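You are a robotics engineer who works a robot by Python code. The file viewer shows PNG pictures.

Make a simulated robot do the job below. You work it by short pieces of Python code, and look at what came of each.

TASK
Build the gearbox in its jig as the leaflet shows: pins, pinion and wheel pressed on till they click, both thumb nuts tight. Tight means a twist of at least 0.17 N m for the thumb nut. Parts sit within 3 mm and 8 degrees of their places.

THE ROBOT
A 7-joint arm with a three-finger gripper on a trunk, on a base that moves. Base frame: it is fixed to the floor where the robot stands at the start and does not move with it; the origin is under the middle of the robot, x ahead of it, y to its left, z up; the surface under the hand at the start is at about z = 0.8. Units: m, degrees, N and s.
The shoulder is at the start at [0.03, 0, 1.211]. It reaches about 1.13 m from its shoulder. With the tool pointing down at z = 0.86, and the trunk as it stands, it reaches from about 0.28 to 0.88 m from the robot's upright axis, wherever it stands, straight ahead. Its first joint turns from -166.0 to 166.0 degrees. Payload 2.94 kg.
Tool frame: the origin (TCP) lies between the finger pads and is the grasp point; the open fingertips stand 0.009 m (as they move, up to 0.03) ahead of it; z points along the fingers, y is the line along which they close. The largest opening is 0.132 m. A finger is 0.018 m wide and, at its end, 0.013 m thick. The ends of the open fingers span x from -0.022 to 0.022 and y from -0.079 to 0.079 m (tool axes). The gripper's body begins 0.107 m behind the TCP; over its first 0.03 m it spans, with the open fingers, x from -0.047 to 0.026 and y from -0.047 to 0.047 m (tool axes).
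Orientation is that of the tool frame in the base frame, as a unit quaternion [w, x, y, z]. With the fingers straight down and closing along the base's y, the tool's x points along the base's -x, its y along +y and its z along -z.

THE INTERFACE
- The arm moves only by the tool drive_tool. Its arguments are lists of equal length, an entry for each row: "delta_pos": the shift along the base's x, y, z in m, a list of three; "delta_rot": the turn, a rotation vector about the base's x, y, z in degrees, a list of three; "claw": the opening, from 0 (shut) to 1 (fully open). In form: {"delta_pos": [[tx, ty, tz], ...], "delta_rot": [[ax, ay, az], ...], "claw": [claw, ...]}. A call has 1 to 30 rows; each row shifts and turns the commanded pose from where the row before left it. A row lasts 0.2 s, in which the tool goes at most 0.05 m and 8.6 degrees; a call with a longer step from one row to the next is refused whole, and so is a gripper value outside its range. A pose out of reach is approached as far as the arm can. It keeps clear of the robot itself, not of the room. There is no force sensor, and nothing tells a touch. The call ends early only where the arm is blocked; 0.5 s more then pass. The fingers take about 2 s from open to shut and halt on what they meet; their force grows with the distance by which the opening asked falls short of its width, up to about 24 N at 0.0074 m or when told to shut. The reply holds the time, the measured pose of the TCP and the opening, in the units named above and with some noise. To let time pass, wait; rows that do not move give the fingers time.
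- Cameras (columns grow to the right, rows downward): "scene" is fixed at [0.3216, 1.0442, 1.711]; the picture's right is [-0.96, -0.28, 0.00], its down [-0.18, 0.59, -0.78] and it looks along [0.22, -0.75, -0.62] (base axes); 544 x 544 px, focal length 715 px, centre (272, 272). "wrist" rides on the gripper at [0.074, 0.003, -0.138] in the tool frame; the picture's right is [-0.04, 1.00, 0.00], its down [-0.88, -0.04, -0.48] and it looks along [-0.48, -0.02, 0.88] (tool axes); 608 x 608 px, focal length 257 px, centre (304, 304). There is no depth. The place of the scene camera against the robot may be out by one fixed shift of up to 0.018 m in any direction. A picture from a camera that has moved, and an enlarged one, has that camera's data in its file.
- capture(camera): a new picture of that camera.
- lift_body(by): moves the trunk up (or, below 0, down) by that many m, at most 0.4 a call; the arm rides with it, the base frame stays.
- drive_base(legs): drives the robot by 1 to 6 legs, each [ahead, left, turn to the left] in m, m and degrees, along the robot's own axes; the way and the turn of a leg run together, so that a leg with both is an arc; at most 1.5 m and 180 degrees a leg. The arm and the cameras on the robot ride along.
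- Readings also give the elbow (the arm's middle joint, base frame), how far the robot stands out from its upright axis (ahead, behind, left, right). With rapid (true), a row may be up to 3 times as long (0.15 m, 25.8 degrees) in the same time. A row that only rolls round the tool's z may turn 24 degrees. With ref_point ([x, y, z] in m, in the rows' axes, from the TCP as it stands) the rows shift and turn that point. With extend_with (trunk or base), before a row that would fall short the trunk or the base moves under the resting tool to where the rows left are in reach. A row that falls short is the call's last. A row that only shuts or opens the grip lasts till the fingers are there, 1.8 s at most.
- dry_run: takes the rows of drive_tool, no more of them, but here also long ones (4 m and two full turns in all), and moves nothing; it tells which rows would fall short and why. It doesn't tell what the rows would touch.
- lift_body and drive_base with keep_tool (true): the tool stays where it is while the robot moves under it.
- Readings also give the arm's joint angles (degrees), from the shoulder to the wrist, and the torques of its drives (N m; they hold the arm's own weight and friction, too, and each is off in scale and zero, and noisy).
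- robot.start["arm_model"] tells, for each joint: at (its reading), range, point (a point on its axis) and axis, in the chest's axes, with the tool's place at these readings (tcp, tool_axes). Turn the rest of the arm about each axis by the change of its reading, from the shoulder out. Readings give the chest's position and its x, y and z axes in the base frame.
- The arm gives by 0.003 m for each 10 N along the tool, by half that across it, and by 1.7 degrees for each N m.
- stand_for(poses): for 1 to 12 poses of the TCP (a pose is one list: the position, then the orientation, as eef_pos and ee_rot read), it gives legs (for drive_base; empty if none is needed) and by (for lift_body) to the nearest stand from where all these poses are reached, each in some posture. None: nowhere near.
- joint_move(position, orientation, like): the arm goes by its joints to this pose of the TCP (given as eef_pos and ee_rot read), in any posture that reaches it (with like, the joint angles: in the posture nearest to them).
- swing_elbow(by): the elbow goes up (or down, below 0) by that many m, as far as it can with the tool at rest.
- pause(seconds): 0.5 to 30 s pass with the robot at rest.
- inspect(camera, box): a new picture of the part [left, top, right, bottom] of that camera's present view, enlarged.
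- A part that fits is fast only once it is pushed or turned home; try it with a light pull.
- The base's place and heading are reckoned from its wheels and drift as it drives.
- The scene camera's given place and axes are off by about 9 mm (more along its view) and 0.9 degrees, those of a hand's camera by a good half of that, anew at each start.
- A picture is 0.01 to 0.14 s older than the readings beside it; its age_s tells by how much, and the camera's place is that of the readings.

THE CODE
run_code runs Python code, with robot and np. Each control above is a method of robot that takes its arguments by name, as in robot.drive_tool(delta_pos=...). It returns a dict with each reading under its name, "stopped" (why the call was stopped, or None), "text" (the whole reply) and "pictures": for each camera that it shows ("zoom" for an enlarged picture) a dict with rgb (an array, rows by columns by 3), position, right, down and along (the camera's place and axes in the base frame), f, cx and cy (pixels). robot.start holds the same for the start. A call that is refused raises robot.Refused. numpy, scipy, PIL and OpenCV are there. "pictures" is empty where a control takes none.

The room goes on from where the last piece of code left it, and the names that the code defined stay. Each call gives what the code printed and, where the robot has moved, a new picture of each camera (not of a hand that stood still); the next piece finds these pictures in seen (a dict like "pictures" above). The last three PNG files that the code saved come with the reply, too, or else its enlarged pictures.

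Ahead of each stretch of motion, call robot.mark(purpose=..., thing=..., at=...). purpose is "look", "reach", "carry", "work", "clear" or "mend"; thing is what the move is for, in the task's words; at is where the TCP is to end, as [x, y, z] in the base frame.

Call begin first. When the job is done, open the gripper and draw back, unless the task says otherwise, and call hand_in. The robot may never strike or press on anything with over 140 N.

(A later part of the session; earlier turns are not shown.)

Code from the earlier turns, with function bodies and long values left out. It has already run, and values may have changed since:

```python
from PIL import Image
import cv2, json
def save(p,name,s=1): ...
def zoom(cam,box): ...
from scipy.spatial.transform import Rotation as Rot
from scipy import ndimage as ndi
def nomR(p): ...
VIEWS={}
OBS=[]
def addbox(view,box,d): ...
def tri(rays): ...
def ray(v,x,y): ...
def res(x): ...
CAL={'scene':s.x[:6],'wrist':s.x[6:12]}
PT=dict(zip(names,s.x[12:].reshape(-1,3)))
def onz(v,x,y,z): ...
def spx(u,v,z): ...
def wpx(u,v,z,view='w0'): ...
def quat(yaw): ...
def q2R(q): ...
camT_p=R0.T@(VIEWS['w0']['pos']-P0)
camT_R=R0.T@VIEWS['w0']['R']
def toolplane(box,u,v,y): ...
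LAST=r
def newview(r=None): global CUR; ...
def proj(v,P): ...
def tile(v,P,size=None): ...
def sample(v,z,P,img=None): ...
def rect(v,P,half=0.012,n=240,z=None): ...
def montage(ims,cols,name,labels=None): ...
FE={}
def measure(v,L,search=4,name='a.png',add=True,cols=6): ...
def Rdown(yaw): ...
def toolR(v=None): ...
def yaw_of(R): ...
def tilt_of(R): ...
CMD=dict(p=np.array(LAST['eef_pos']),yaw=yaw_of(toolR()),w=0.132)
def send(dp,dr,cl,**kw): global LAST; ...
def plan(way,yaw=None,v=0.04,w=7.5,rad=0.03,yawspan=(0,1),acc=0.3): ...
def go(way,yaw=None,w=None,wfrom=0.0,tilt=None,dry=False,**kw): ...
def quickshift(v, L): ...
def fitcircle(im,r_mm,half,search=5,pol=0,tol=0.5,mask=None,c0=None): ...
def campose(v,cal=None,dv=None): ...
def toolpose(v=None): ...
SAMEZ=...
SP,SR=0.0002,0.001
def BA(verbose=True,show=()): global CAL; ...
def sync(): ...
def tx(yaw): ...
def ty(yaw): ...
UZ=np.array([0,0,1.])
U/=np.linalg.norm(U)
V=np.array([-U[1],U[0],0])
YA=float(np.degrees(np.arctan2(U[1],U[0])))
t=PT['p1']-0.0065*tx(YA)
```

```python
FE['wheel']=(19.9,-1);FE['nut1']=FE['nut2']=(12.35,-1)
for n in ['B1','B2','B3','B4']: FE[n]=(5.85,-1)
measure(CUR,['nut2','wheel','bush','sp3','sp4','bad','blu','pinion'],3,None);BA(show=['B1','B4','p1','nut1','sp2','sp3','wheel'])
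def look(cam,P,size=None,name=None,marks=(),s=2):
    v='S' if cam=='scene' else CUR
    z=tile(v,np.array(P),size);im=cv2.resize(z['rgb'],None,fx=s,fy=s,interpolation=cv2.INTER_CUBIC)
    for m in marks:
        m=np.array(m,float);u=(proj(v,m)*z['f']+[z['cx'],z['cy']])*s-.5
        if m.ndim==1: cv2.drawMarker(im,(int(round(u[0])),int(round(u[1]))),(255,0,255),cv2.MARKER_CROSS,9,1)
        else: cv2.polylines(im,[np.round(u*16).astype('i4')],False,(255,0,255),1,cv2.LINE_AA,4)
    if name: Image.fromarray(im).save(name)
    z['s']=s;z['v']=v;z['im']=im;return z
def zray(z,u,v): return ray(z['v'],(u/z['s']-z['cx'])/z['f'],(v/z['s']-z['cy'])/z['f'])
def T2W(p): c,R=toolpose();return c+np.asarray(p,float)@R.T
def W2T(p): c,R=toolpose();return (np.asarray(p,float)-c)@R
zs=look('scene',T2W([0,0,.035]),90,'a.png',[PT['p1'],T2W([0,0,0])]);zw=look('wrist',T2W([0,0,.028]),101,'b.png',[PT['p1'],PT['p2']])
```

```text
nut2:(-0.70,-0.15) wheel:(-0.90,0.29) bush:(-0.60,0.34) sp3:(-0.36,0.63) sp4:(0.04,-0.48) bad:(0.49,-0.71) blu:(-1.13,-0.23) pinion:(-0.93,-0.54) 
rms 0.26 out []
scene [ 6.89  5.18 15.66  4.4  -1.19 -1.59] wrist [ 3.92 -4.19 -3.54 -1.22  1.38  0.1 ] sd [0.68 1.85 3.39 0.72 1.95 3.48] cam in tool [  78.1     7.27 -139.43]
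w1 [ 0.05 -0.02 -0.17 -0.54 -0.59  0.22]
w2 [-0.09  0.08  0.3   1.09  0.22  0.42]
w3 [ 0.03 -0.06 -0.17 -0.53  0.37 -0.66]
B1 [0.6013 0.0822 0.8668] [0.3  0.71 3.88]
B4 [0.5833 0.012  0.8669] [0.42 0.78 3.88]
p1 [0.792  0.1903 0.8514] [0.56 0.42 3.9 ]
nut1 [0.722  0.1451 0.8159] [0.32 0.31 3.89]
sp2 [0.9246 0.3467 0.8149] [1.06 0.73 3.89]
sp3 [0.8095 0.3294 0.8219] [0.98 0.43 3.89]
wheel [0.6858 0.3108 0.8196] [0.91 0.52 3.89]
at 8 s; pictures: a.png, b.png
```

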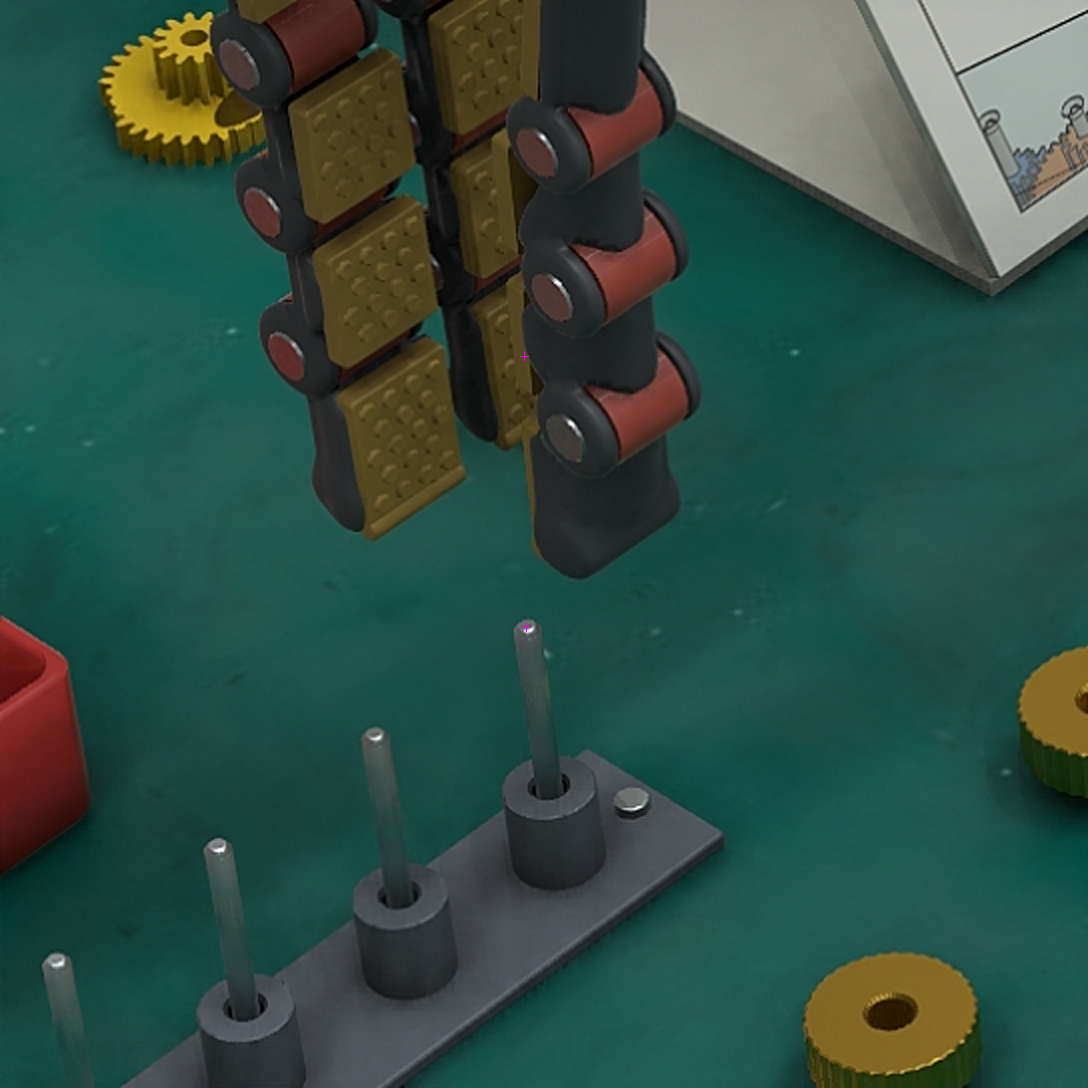

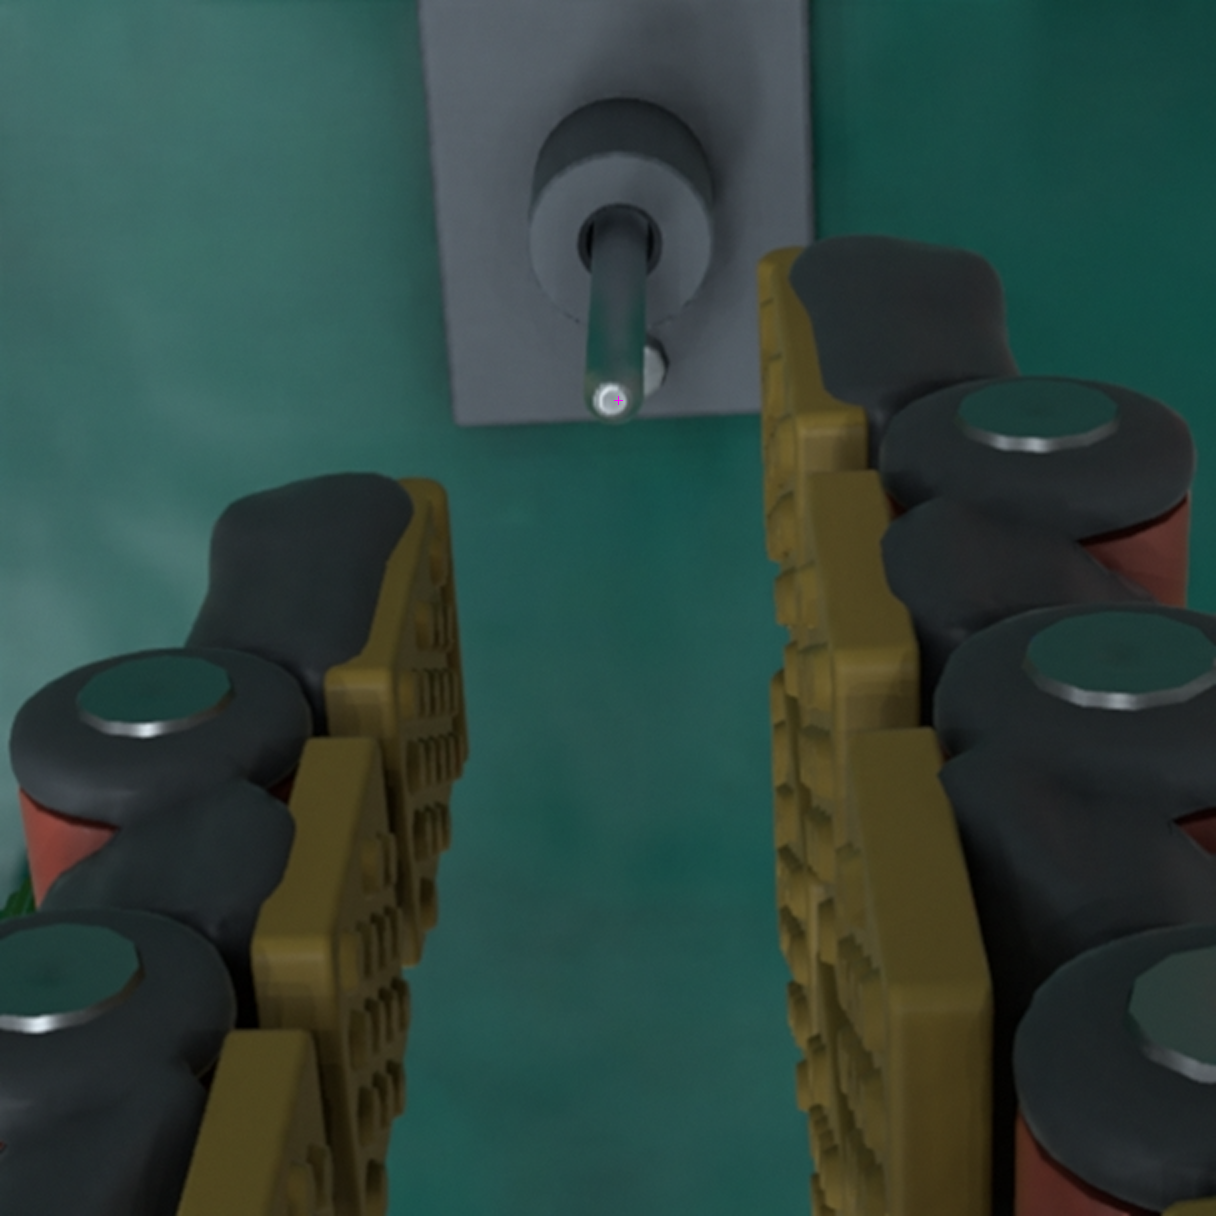

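```python
def tri2(zs,a,zw,b):
    r=[zray(zs,*a),zray(zw,*b)];P=tri(r)
    miss=[np.linalg.norm(np.cross(P-p,d/np.linalg.norm(d)))*1e3 for p,d in r];return P,round(sum(miss),2)
for nm,a,b in [('front outer',(368,538),(762,256)),('front inner',(465,476),(768,552)),('thumb',(538,553),(440,484)),('p1',(528,626),(610,400)),('sock',(549,785),(620,241)),('pin joint front',(286,356),(1038,411)),('pin joint thumb',(566,437),(156,692))]:
    P,m=tri2(zs,a,zw,b);print(nm,P,(W2T(P)*1e3).round(1),m)
for n in ['p1','p2','p3','p4']:
    o=[o for o in OBS if o[1]==n and o[0]=='S'][0];PT[n]=onz('S',o[2],o[3],PT['p1'][2])
L=['p1','p2','p3','p4']
montage([rect(v,PT[n],.005) for v in ['S',CUR] for n in L]+[rect(v,PT[n]-0.033*UZ,.01) for v in ['S',CUR] for n in L],4,'a.png',L*4)
```

```text
front outer [0.8076 0.2035 0.8762] [23.7 10.  23.7] 0.97
front inner [0.8003 0.1868 0.8758] [ 5.4  9.8 24. ] 0.57
thumb [0.7843 0.1978 0.874 ] [ 9.5 -9.3 25.8] 0.06
p1 [0.7915 0.1908 0.8521] [ 5.5  0.1 47.7] 0.08
sock [0.7918 0.1908 0.8204] [ 5.4  0.3 79.4] 0.29
pin joint front [0.8191 0.1996 0.9041] [24.7 22.2 -4.2] 0.09
pin joint thumb [0.7739 0.2041 0.9037] [ 11.5 -21.3  -3.9] 0.07
at 8 s; pictures: a.png
```

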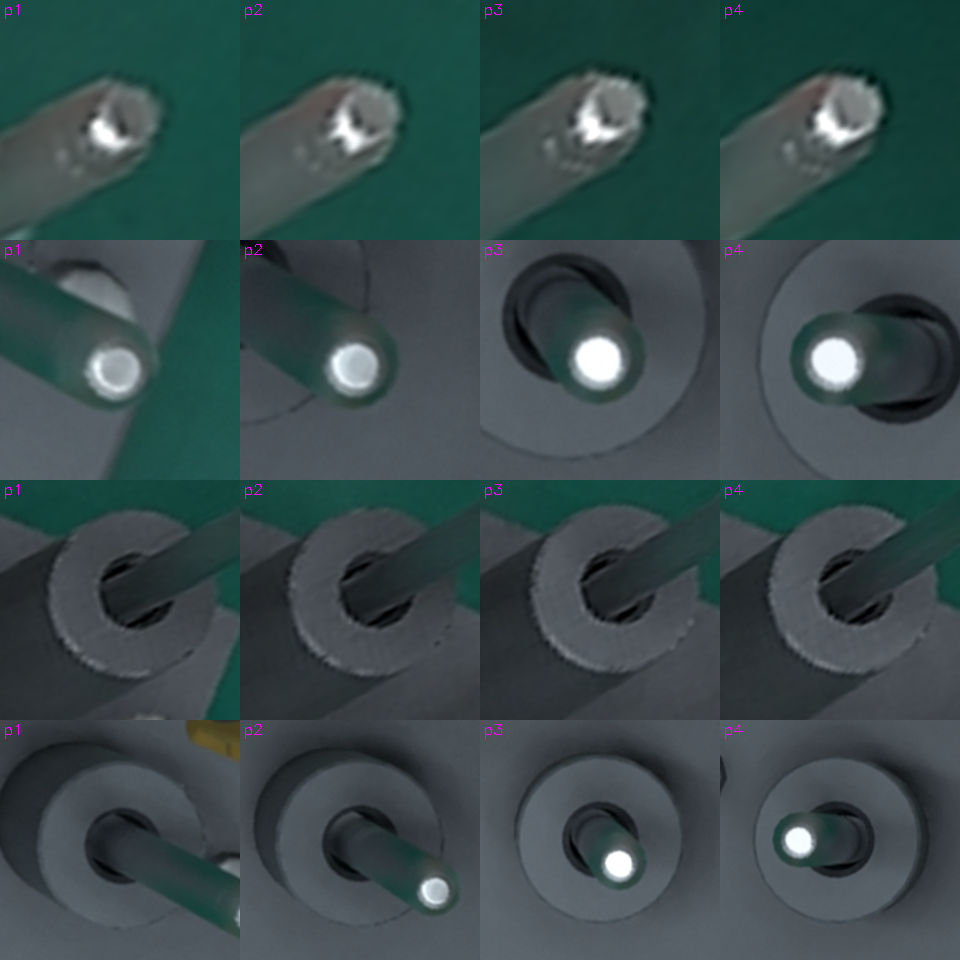

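```python
for n in ['p1','p2','p3','p4']:
    FE[n]=(1.0,-1);PT[n][2]=0.8521
measure(CUR,['p1','p2','p3','p4'],1.5,None,add=False)
for n,Q in measure(CUR,['p1','p2','p3','p4'],1.5,None,add=False).items(): PT[n]=Q;print(n,Q)
OBS[:]=[o for o in OBS if o[1] not in('p1','p2','p3','p4')]
PT['p1']=np.array([0.7916,0.1908,0.8521])
GP=np.array([0.0073,0.0004,0.0075])   # pin top in the tool frame
sync()
t=PT['p1']-Rdown(YA)@GP;print(t)
go([t],yaw=YA,tilt=-0.7*tilt_of(toolpose()[1]),v=0.015);
print(W2T(PT['p1'])*1e3)
zw=look('wrist',T2W([0,0,.022]),101,'b.png',[PT['p1']])
```

```text
p1:(-0.39,0.47) p2:(-0.20,0.35) p3:(-0.06,0.11) p4:(-0.15,0.14) 
p1:(-0.39,0.47) p2:(-0.20,0.34) p3:(-0.06,0.11) p4:(-0.16,0.14) 
p1 [0.7916 0.1908 0.8521]
p2 [0.803  0.2184 0.8521]
p3 [0.8143 0.2462 0.8521]
p4 [0.8257 0.2738 0.8521]
[0.7885 0.1842 0.8596]
w4 t=9.5 pos [0.7888 0.1828 0.8595] err [ 0.3 -1.4 -0.1] yaw -112.59 (-0.24) tilt [-0.12 -0.17] w 18.3 tq [-0.54, -31.62, -22.51, -7.52, 0.01, -0.37, -0.16] 
[ 8.4673 -0.5151  7.3919]
at 10 s; pictures: scene, wrist, b.png
```

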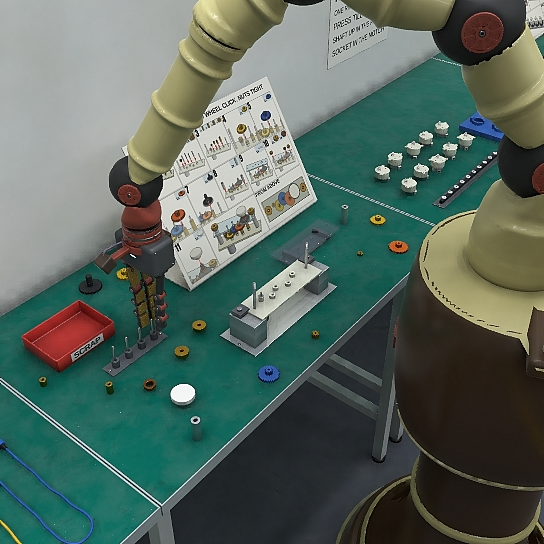

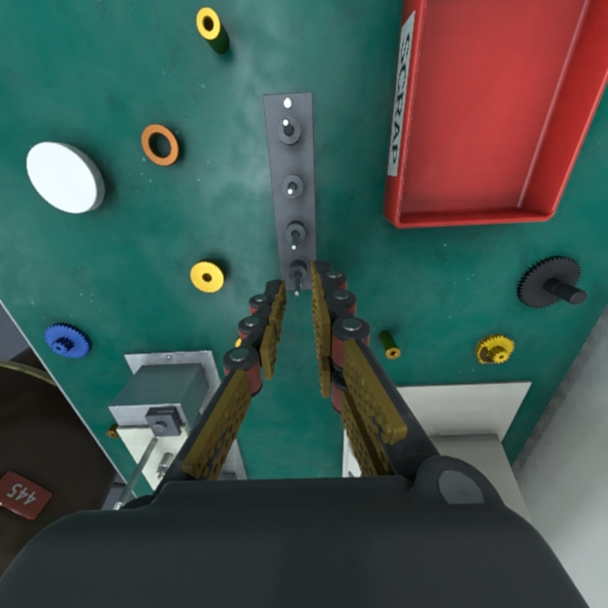

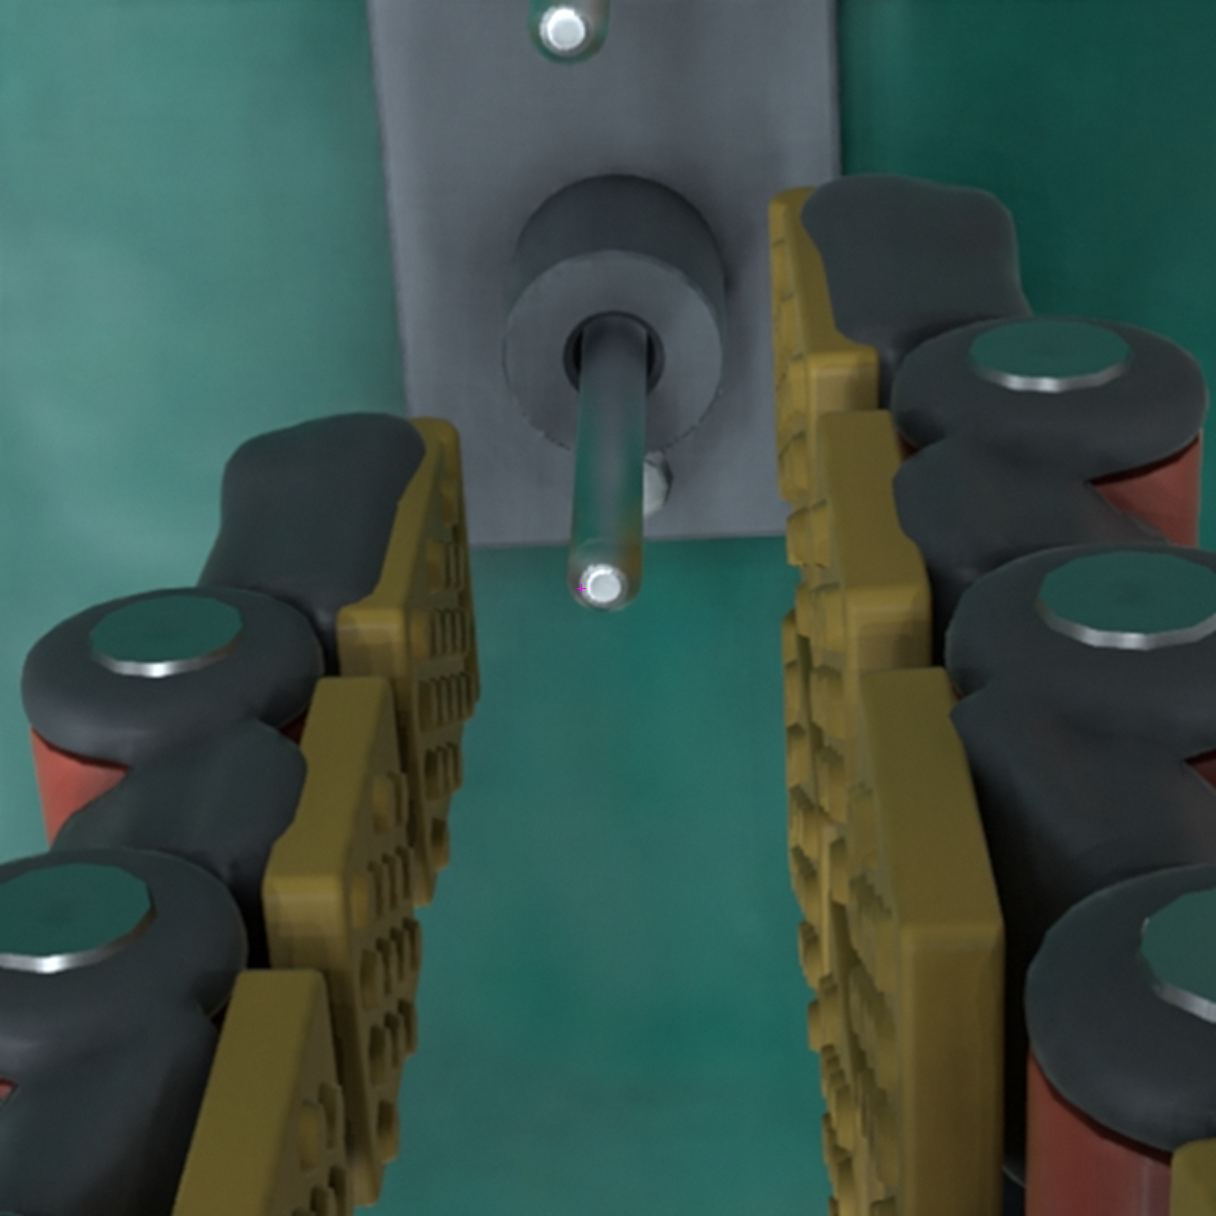

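```python
measure(CUR,['nut2','wheel','bush','sp3','sp4','bad','blu','pinion'],3,None);
SP,SR=0.0005,0.002
BA(show=['B1','B4']);print(LAST['ee_rot'],LAST['eef_pos'],VIEWS[CUR]['pos'])
for v in ['w1','w2','w3','w4']:
    Vw=VIEWS[v];R=Vw['R']@camT_R.T
    print(v,(R.T@(Vw['pos']-Vw['tcp'])*1e3).round(2),np.degrees(Rot.from_matrix(R@q2R(Vw['q']).T).as_rotvec()).round(2))
```

```text
nut2:(1.19,-0.39) wheel:(1.44,-0.63) bush:(1.16,-0.61) sp3:(1.01,-0.66) sp4:(0.81,0.10) bad:(0.44,0.21) blu:(2.01,-0.23) pinion:(2.45,0.44) 
rms 0.25 out []
scene [ 6.38  5.27 14.25  4.25 -0.63 -1.1 ] wrist [ 3.73 -4.33 -3.53 -1.62  1.15  0.66] sd [0.91 1.9  3.41 1.07 2.5  4.36] cam in tool [  78.22    7.09 -139.35]
w2 [0.06 0.01 0.27 1.35 0.04 0.23]
w3 [ 0.46 -0.29 -0.45 -0.34  0.32 -0.79]
w4 [-0.42  0.3   0.28 -0.75  0.87  0.39]
B1 [0.6012 0.082  0.8663] [0.54 0.94 3.92]
B4 [0.5831 0.0117 0.8664] [0.67 1.03 3.93]
[0.002, 0.832, 0.555, 0.0] [0.7888, 0.1828, 0.8595] [0.8207 0.251  0.9975]
w1 [  74.38    3.77 -139.74] [ 0.04 -0.03  0.04]
w2 [  74.33    4.44 -138.55] [-0.13  0.04  0.07]
w3 [  74.86    3.04 -139.55] [-0.07  0.09  0.19]
w4 [  75.12    3.74 -138.04] [ 0.07 -0.05 -0.01]
at 10 s; pictures: 203_zoom.png, 204_zoom.png, 205_zoom.png
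```

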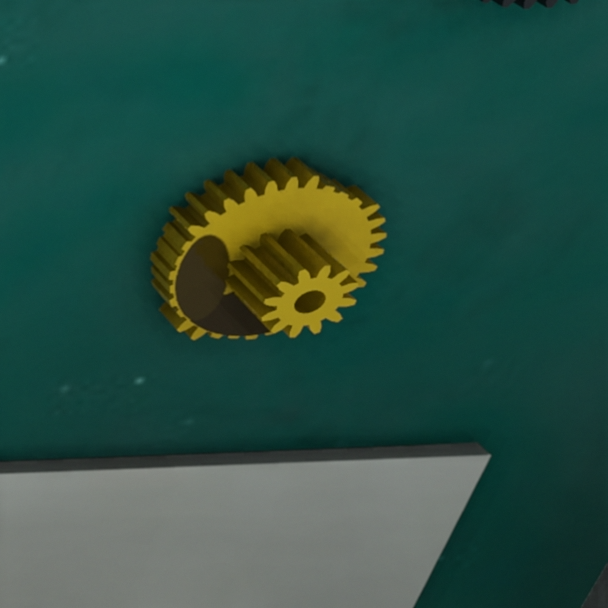

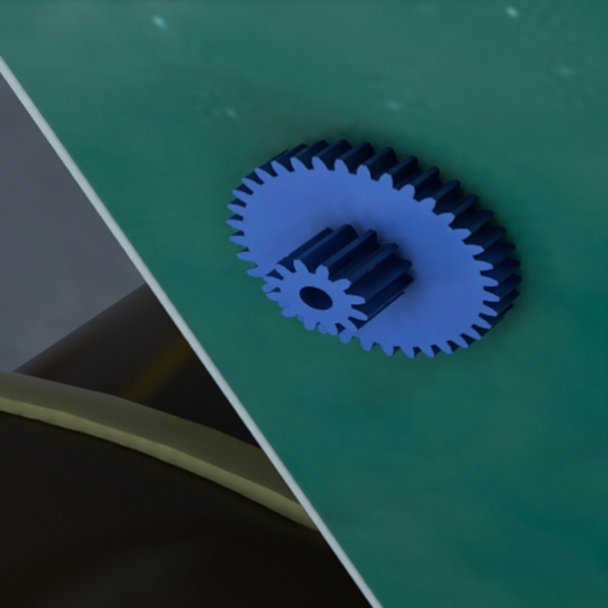

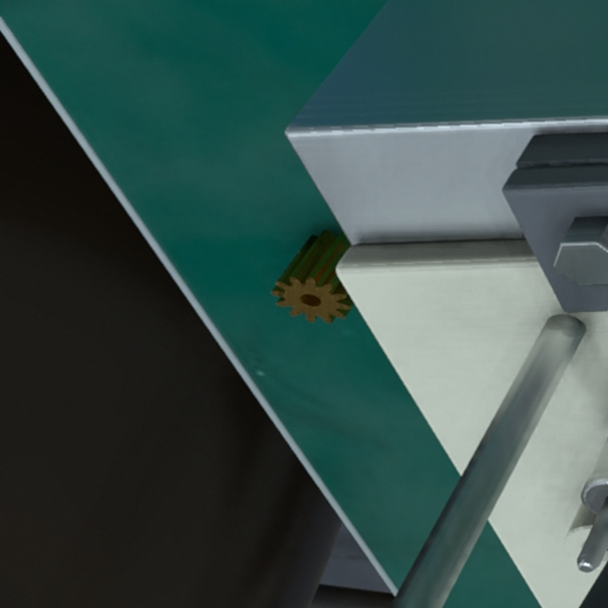

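```python
vs=['w1','w2','w3','w4']
camT_R=Rot.from_matrix([q2R(VIEWS[v]['q']).T@VIEWS[v]['R'] for v in vs]+[camT_R]).mean().as_matrix()
camT_p=np.array([0.0743,0.0035,-0.1385])
def toolpose(v=None):
    v=VIEWS[v or CUR];R=v['R']@camT_R.T;p=v['pos']-R@camT_p;dv=v.get('d')
    if dv is not None:
        Q=Rot.from_rotvec(dv[3:]).as_matrix();p=v['tcp']+dv[:3]+Q@(p-v['tcp']);R=Q@R
    return p,R
Q=measure(CUR,['p1'],1.5,None,add=False)['p1'];print(Q,W2T(Q)*1e3,toolpose()[0],CMD['p'])
def ring(c,r,n=40):
    a=np.linspace(0,2*np.pi,n);return np.array(c)+r*np.stack([np.cos(a),np.sin(a),0*a],1)
def padlines(w,zt=0.0265,x0=0.0):
    return [T2W([[x0+a,y,zt-.02],[x0+a,y,zt],[x0+b,y,zt],[x0+b,y,zt-.02]]) for a,b,y in [(.004,.022,w/2),(-.022,-.004,w/2),(-.009,.009,-w/2)]]
zs=look('scene',T2W([0,0,.025]),60,'a.png',[Q]+padlines(.0183));zw=look('wrist',T2W([0,0,.022]),101,'b.png',[Q]+padlines(.0183))
```

```text
p1:(0.42,0.15) 
[0.792  0.1909 0.8521] [7.7671 0.0989 7.1799] [0.7889 0.1838 0.8593] [0.7885 0.1842 0.8596]
at 10 s; pictures: a.png, b.png
```

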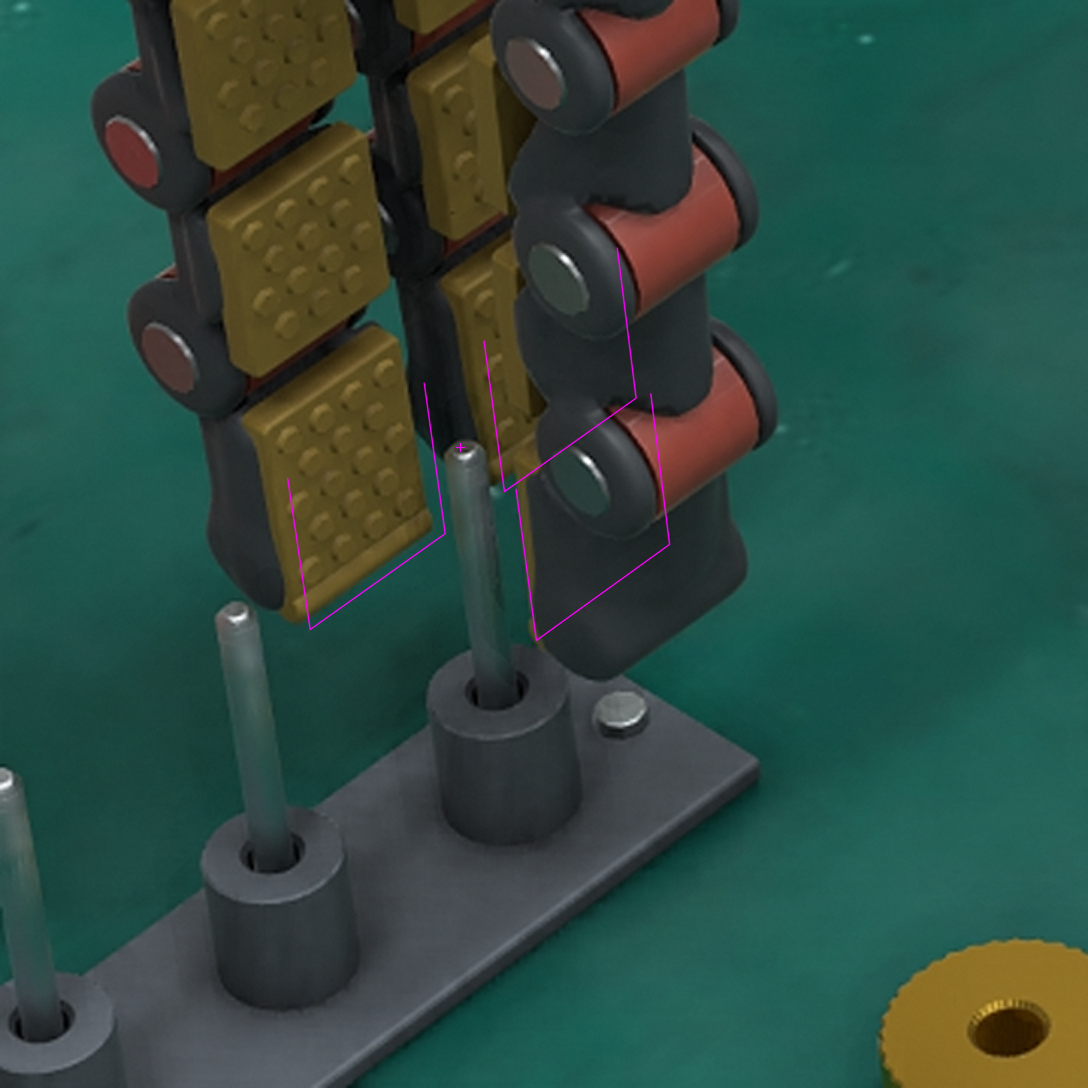

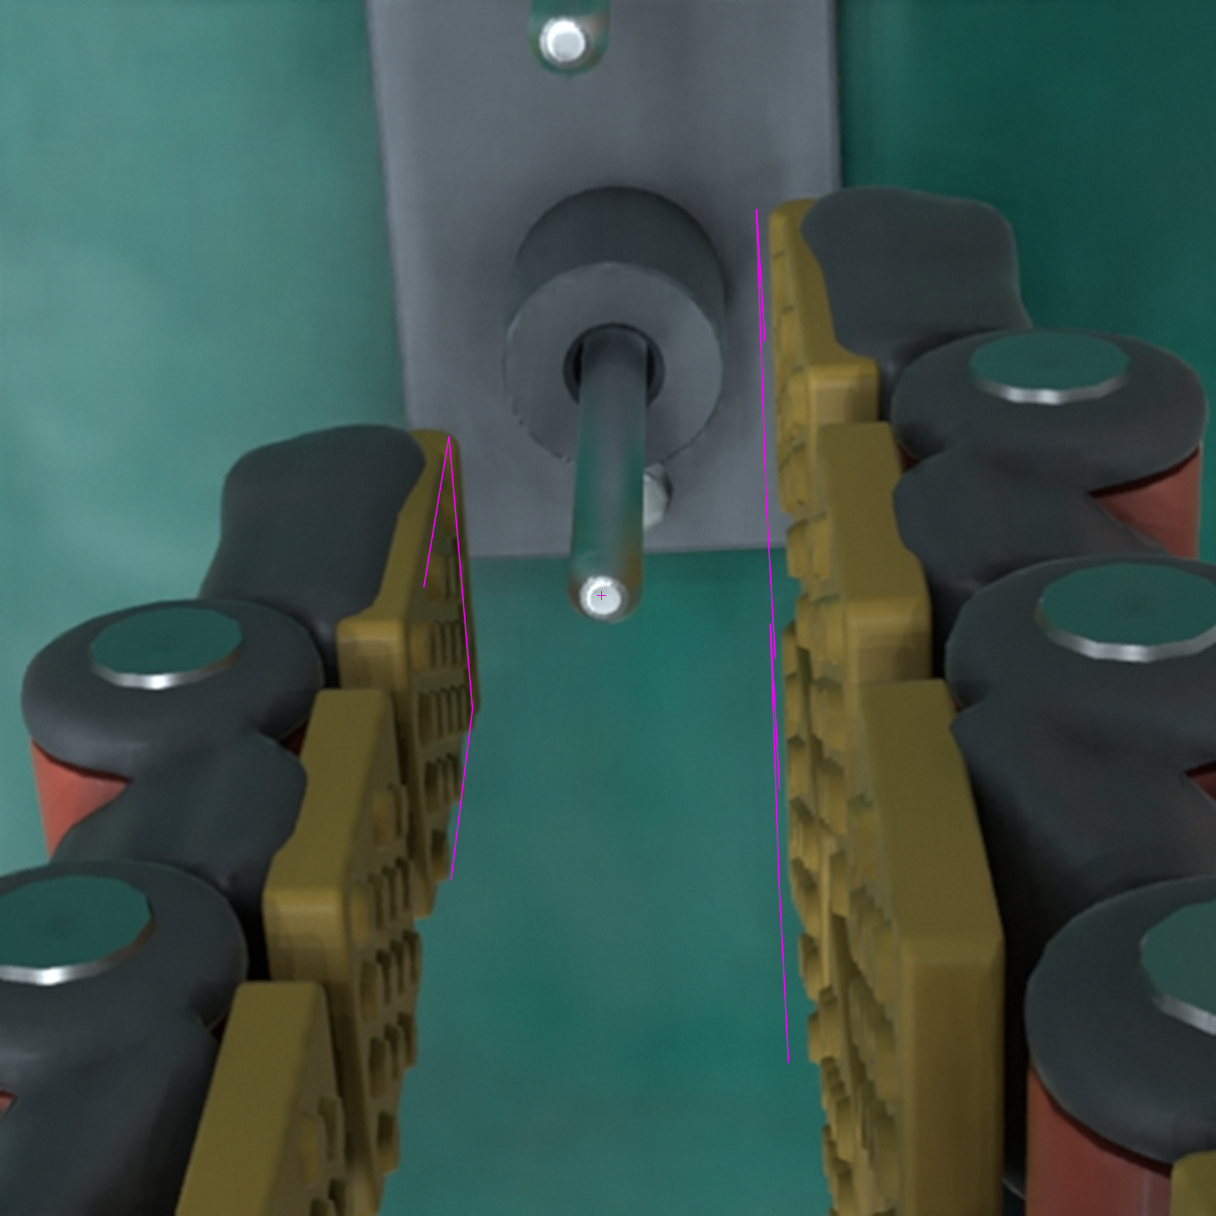

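```python
GP=np.array([0.0068,0.0007,0.0072])
d=toolpose()[1]@(W2T(Q)-GP);d[2]=0;print(d)
Z3=[0,0,0]
send([d,Z3,Z3],[Z3]*3,[0.018,0.0,0.0]);
def hold_pics(size=60,zt=0.03,marks=()):
    global zs,zw
    zs=look('scene',T2W([0,0,zt]),size,'a.png',marks);zw=look('wrist',T2W([0,0,zt]),101,'b.png',marks)
hold_pics()
```

```text
[-0.0002  0.0011  0.    ]
w5 t=10.8 pos [0.7889 0.1856 0.8587] err [ 0.6  0.3 -0.9] yaw -112.58 (-0.23) tilt [-0.17 -0.16] w 4.0 tq [-1.22, -31.1, -22.65, -7.09, -0.01, -0.26, -0.14]
at 11 s; pictures: scene, wrist, a.png, b.png
```

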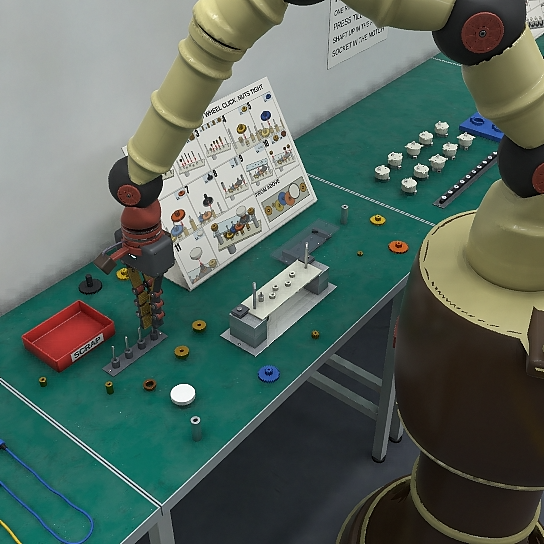

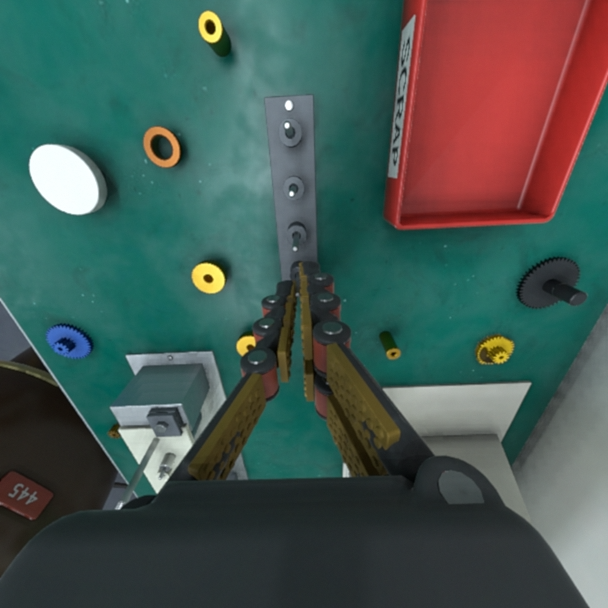

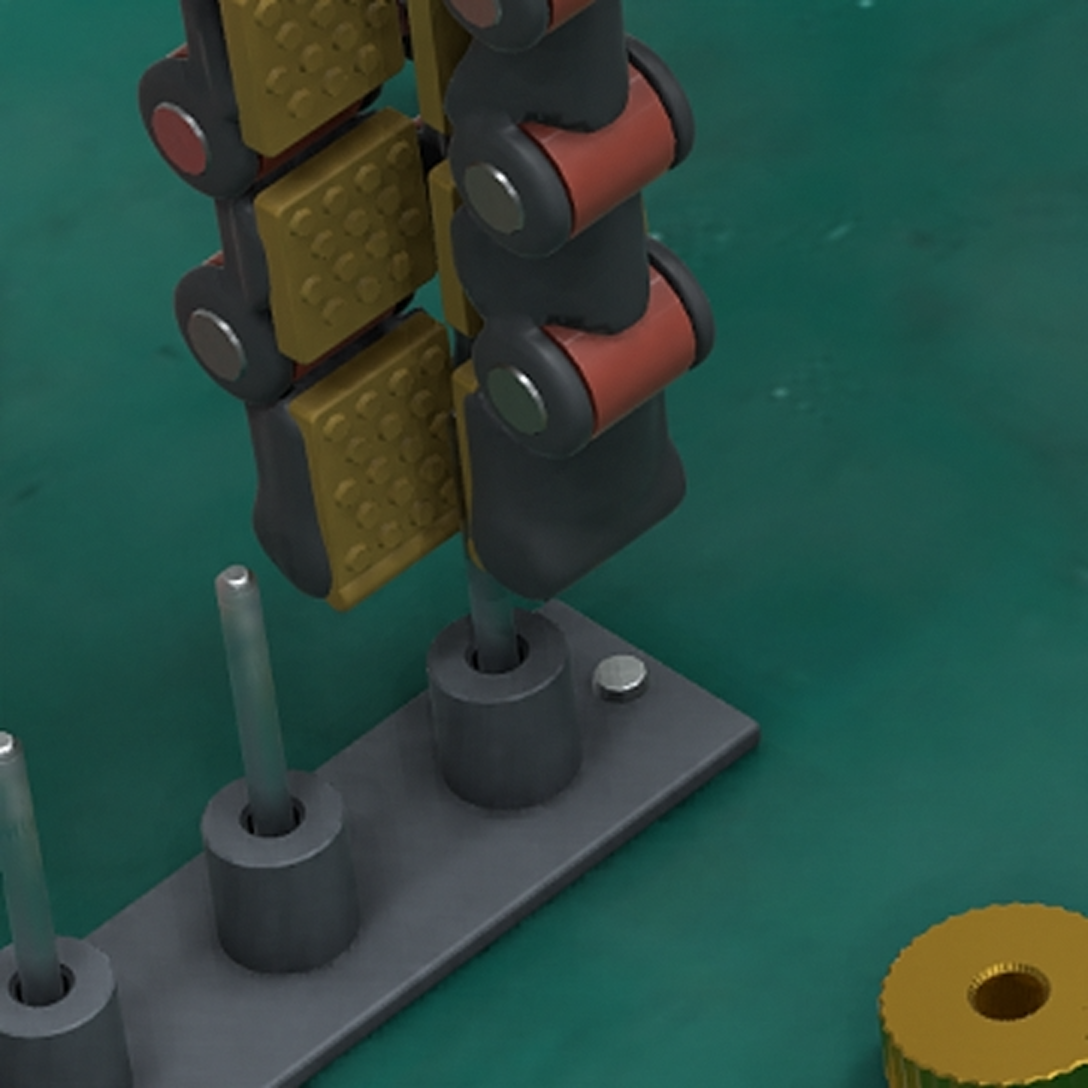

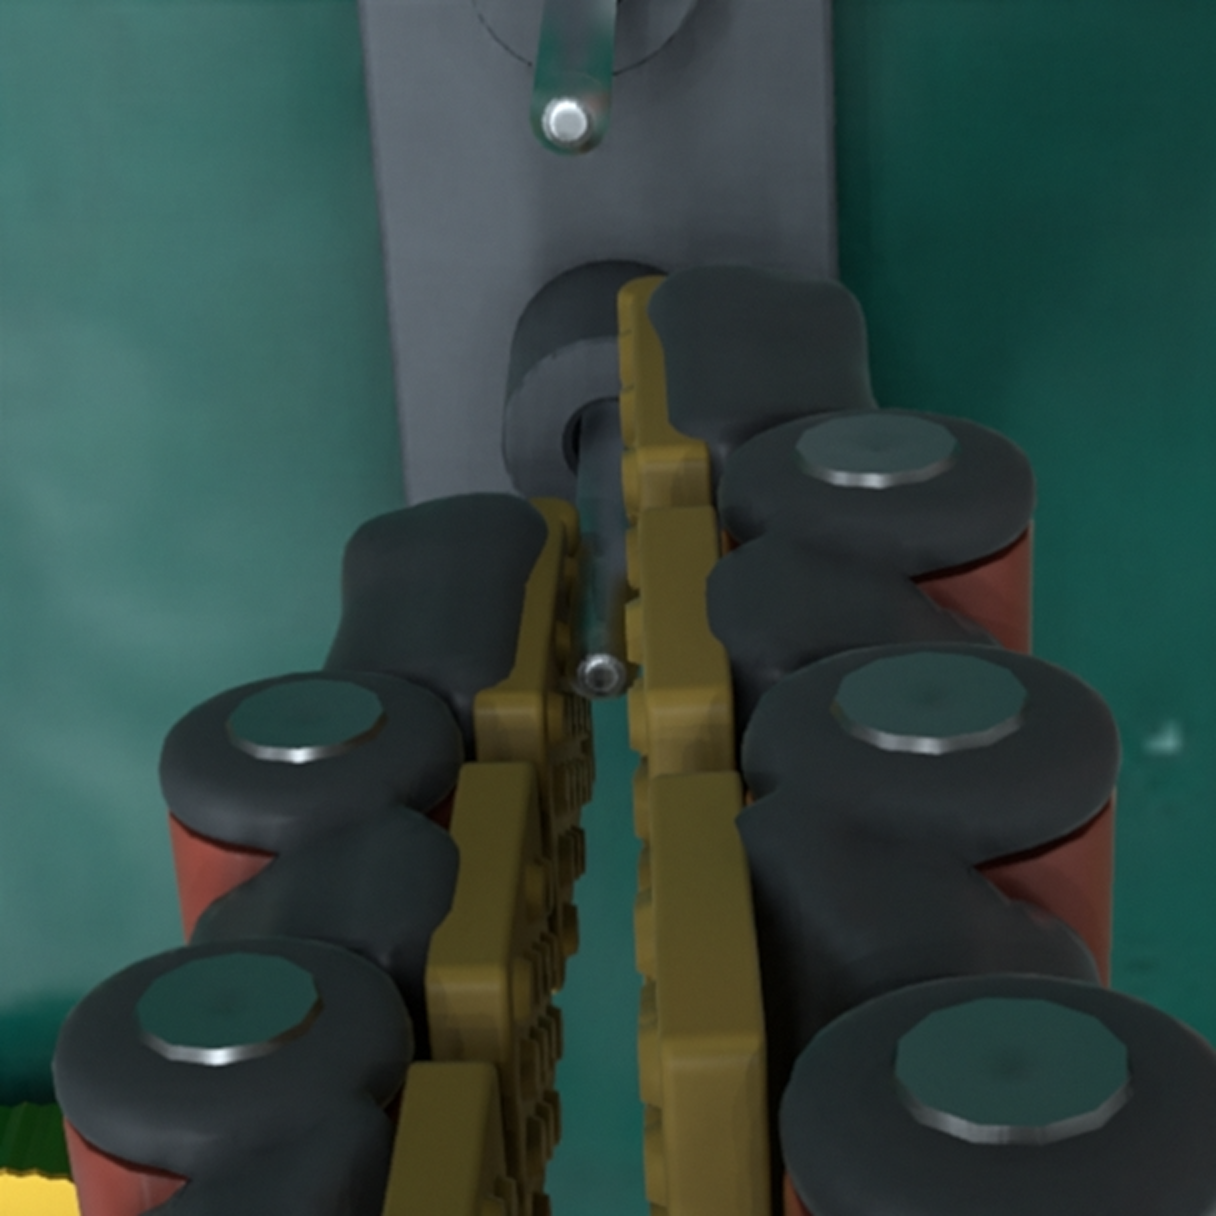

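```python
t=PT['B1']-Rdown(YA)@[GP[0],GP[1],0];t[2]=0.932
robot.mark(purpose='carry',thing='pin',at=[float(t[0]),float(t[1]),0.912])
a=CMD['p'].copy();a[2]=0.925
b=t+0.05*V-0.012*U;b[2]=0.958
c=t.copy();c[2]=0.955
go([a,b,c,t],rad=0.035);
hold_pics(60,0.05,[PT['B1']])
```

```text
w6 t=13.5 pos [0.5984 0.0769 0.932 ] err [0.5 0.9 0. ] yaw -112.63 (-0.28) tilt [-0.17 -0.12] w 4.0 tq [-1.27, -18.78, -17.96, -5.43, 0.05, -0.32, -0.17]
at 13 s; pictures: scene, wrist, a.png, b.png
```

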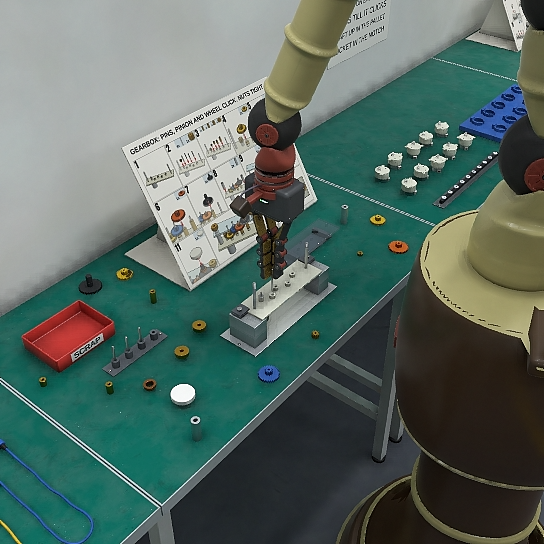

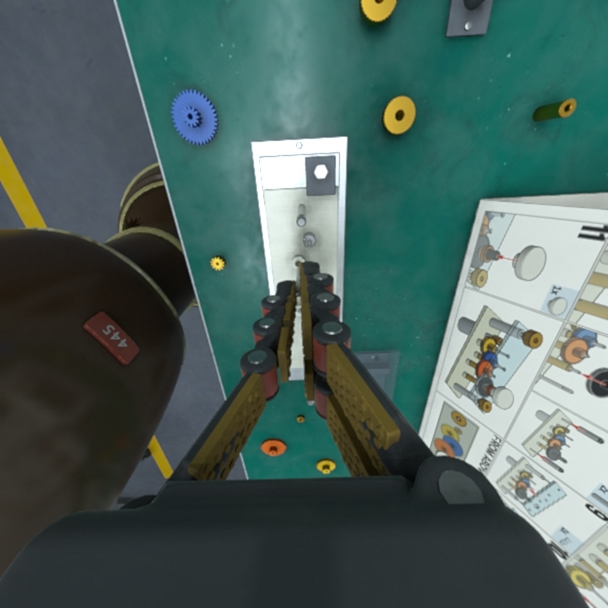

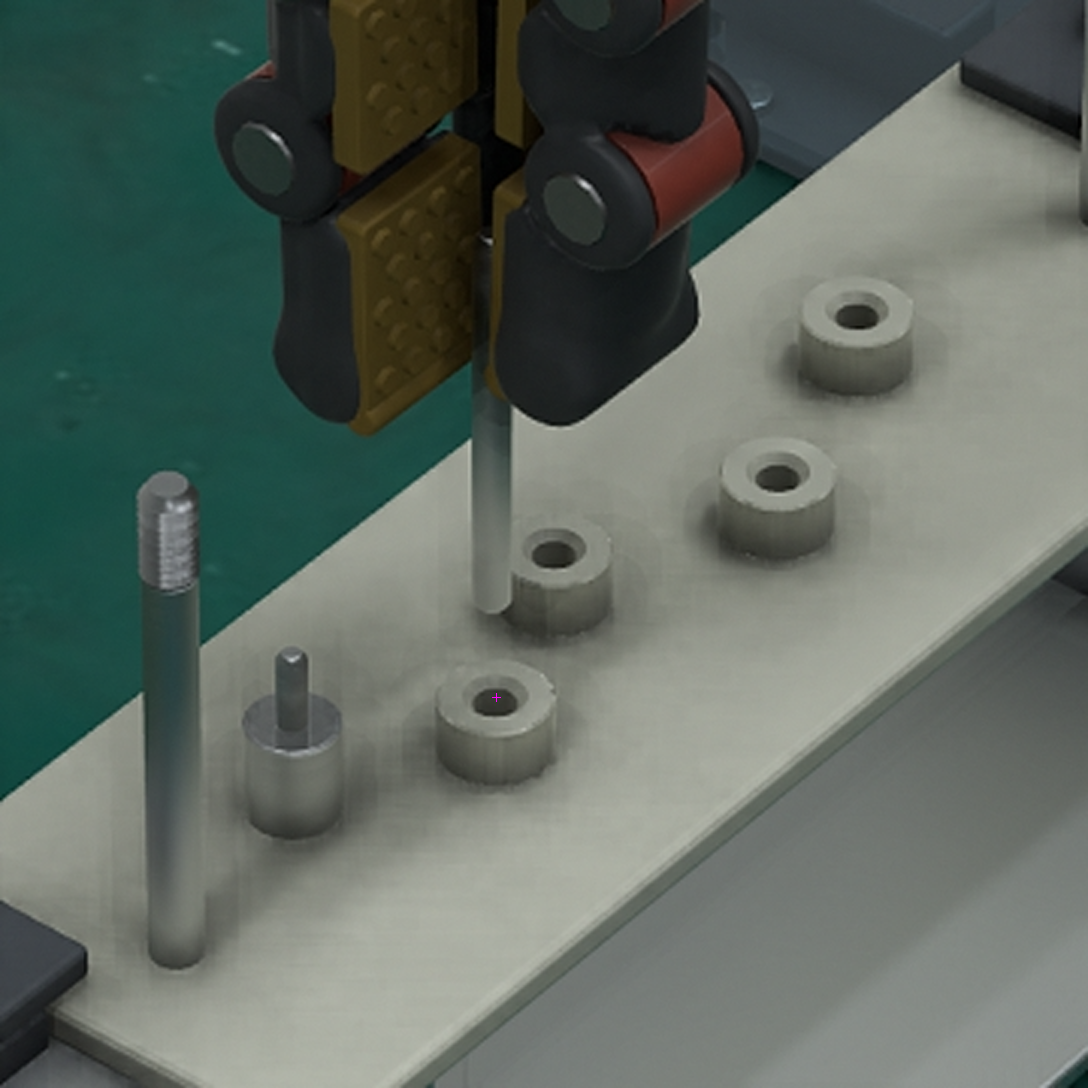

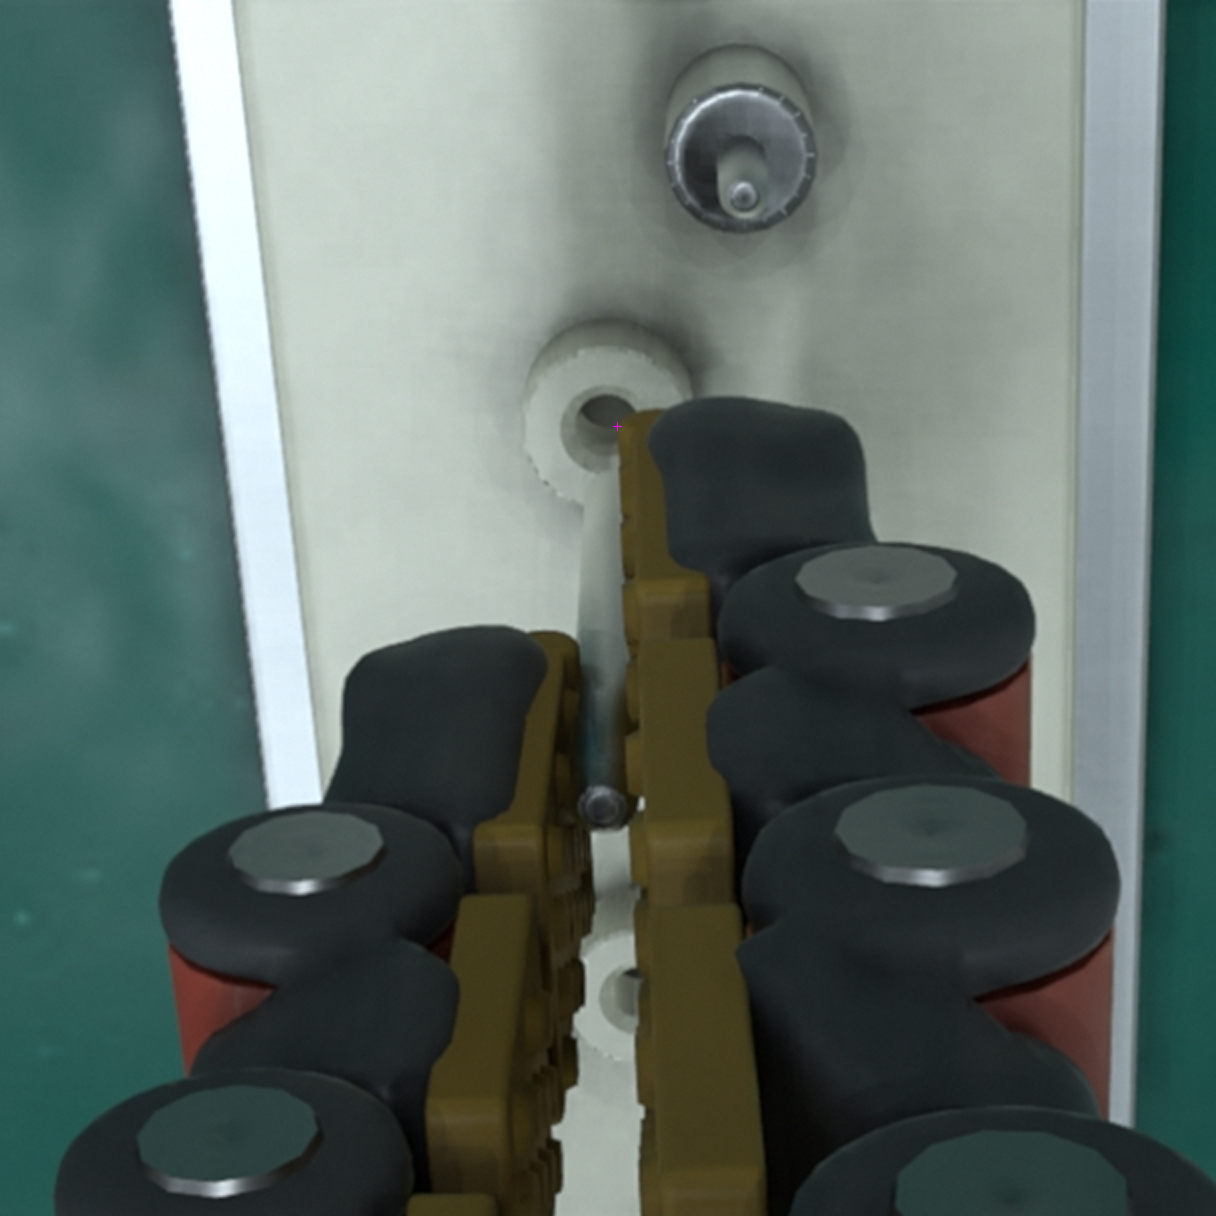

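```python
FE['SA']=FE['SB']=(2.0,0);FE['M']=(0.75,0)
measure(CUR,['nut1','sp4','blu','pinion','sp1','ora','yel','B1'],2,'c.png');BA(show=['B1','SA','M'])
def edges(v,z,A,B,r,n=12,span=2.5,side=0):
    # lateral offset (mm, + = picture's right for an upright axis) of a cylinder's silhouette from axis A-B
    p,R=campose(v);out=[];F=cv2.GaussianBlur(z['rgb'].astype('f4'),(0,0),0.7)
    for s in np.linspace(0,1,n):
        C=A+(B-A)*s;ax=(B-A)/np.linalg.norm(B-A);e=np.cross(ax,C-p);e/=np.linalg.norm(e)
        if e@R[:,0]<0: e=-e
        g=np.arange(-r-span-.3,r+span+.3,.025);G=C+g[None,:,None]*1e-3*e+np.linspace(-.7e-3,.7e-3,5)[:,None,None]*ax
        I=sample(v,z,G,F).mean(0);d=np.linalg.norm(np.gradient(ndi.gaussian_filter1d(I,3,axis=0),axis=0),axis=1);out.append(d)
    D=np.array(out);o=np.arange(-span,span,.025)
    def sc(oo,dd): return (np.sqrt(np.interp(oo-r,g,dd)) if side<=0 else 0)+(np.sqrt(np.interp(oo+r,g,dd)) if side>=0 else 0)
    best=(-1,0,0)
    for sl in np.arange(-1.5,1.5,.05):
        S=sum(sc(o+sl*(s-.5),dd) for s,dd in zip(np.linspace(0,1,n),D));i=S.argmax()
        if S[i]>best[0]: best=(S[i],o[i]-sl/2,o[i]+sl/2)
    return best[1],best[2],e
hold_pics(60,0.05)
top=zray(zw,602,805);p,d=top;c,R=toolpose();pt=R.T@(p-c);dt=R.T@d;print('top',(pt+dt*(GP[2]-pt[2])/dt[2])*1e3)
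A=T2W([GP[0],GP[1],.032]);B=T2W([GP[0],GP[1],.052])
print('scene',edges('S',zs,A,B,2.0));print('wrist',edges(CUR,zw,A,T2W([GP[0],GP[1],.048]),2.0,side=-1,span=1))
o=measure(CUR,['B1'],1.5,None,add=False);print('B1 in tool',W2T(o['B1'])*1e3,W2T(PT['B1'])*1e3,tilt_of(R))
hold_pics(60,0.05,[ring(T2W([GP[0],GP[1],z]),r) for z,r in[(.0072,.001),(.03,.002),(.054,.002),(.0555,.001)]]+[ring(PT['B1'],.0032)])
```

```text
nut1:(-0.68,0.12) sp4:(-0.71,0.12) blu:(-0.76,0.15) pinion:(-0.75,0.15) sp1:(-0.78,0.11) ora:(-0.81,0.09) yel:(-0.77,0.09) B1:(-0.64,0.11)? 
rms 0.24 out []
scene [ 5.12  5.64 12.86  4.22  0.48 -0.15] wrist [ 3.96 -4.6  -3.62 -1.6   0.52  1.96] sd [0.48 1.86 3.4  0.95 1.51 2.31] cam in tool [  79.89    7.7  -139.5 ]
w3 [ 0.36 -0.3  -0.51 -0.28  0.37 -0.82]
w4 [-0.52  0.29  0.19 -0.69  0.93  0.35]
w6 [ 0.25  0.05 -0.09 -0.1  -0.17  0.05]
B1 [0.6009 0.0824 0.8661] [0.42 0.47 3.9 ]
SA [0.6224 0.1207 0.9179] [0.5  0.56 3.91]
M [0.6178 0.0966 0.8786] [0.5  0.57 3.92]
top [7.0628 0.8537 7.2   ]
scene (np.float64(-9.547918011776346e-15), np.float64(-8.215650382226158e-15), array([-0.959 , -0.2832, -0.0013]))
wrist (np.float64(0.2000000000000005), np.float64(0.1500000000000018), array([ 0.8821, -0.471 ,  0.0034]))
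B1:(0.08,0.06)? 
B1 in tool [ 6.8749  0.133  66.5713] [ 6.7898  0.0795 66.5713] [-0.1712 -0.1269 -0.0002]
at 13 s; pictures: c.png, a.png, b.png
```

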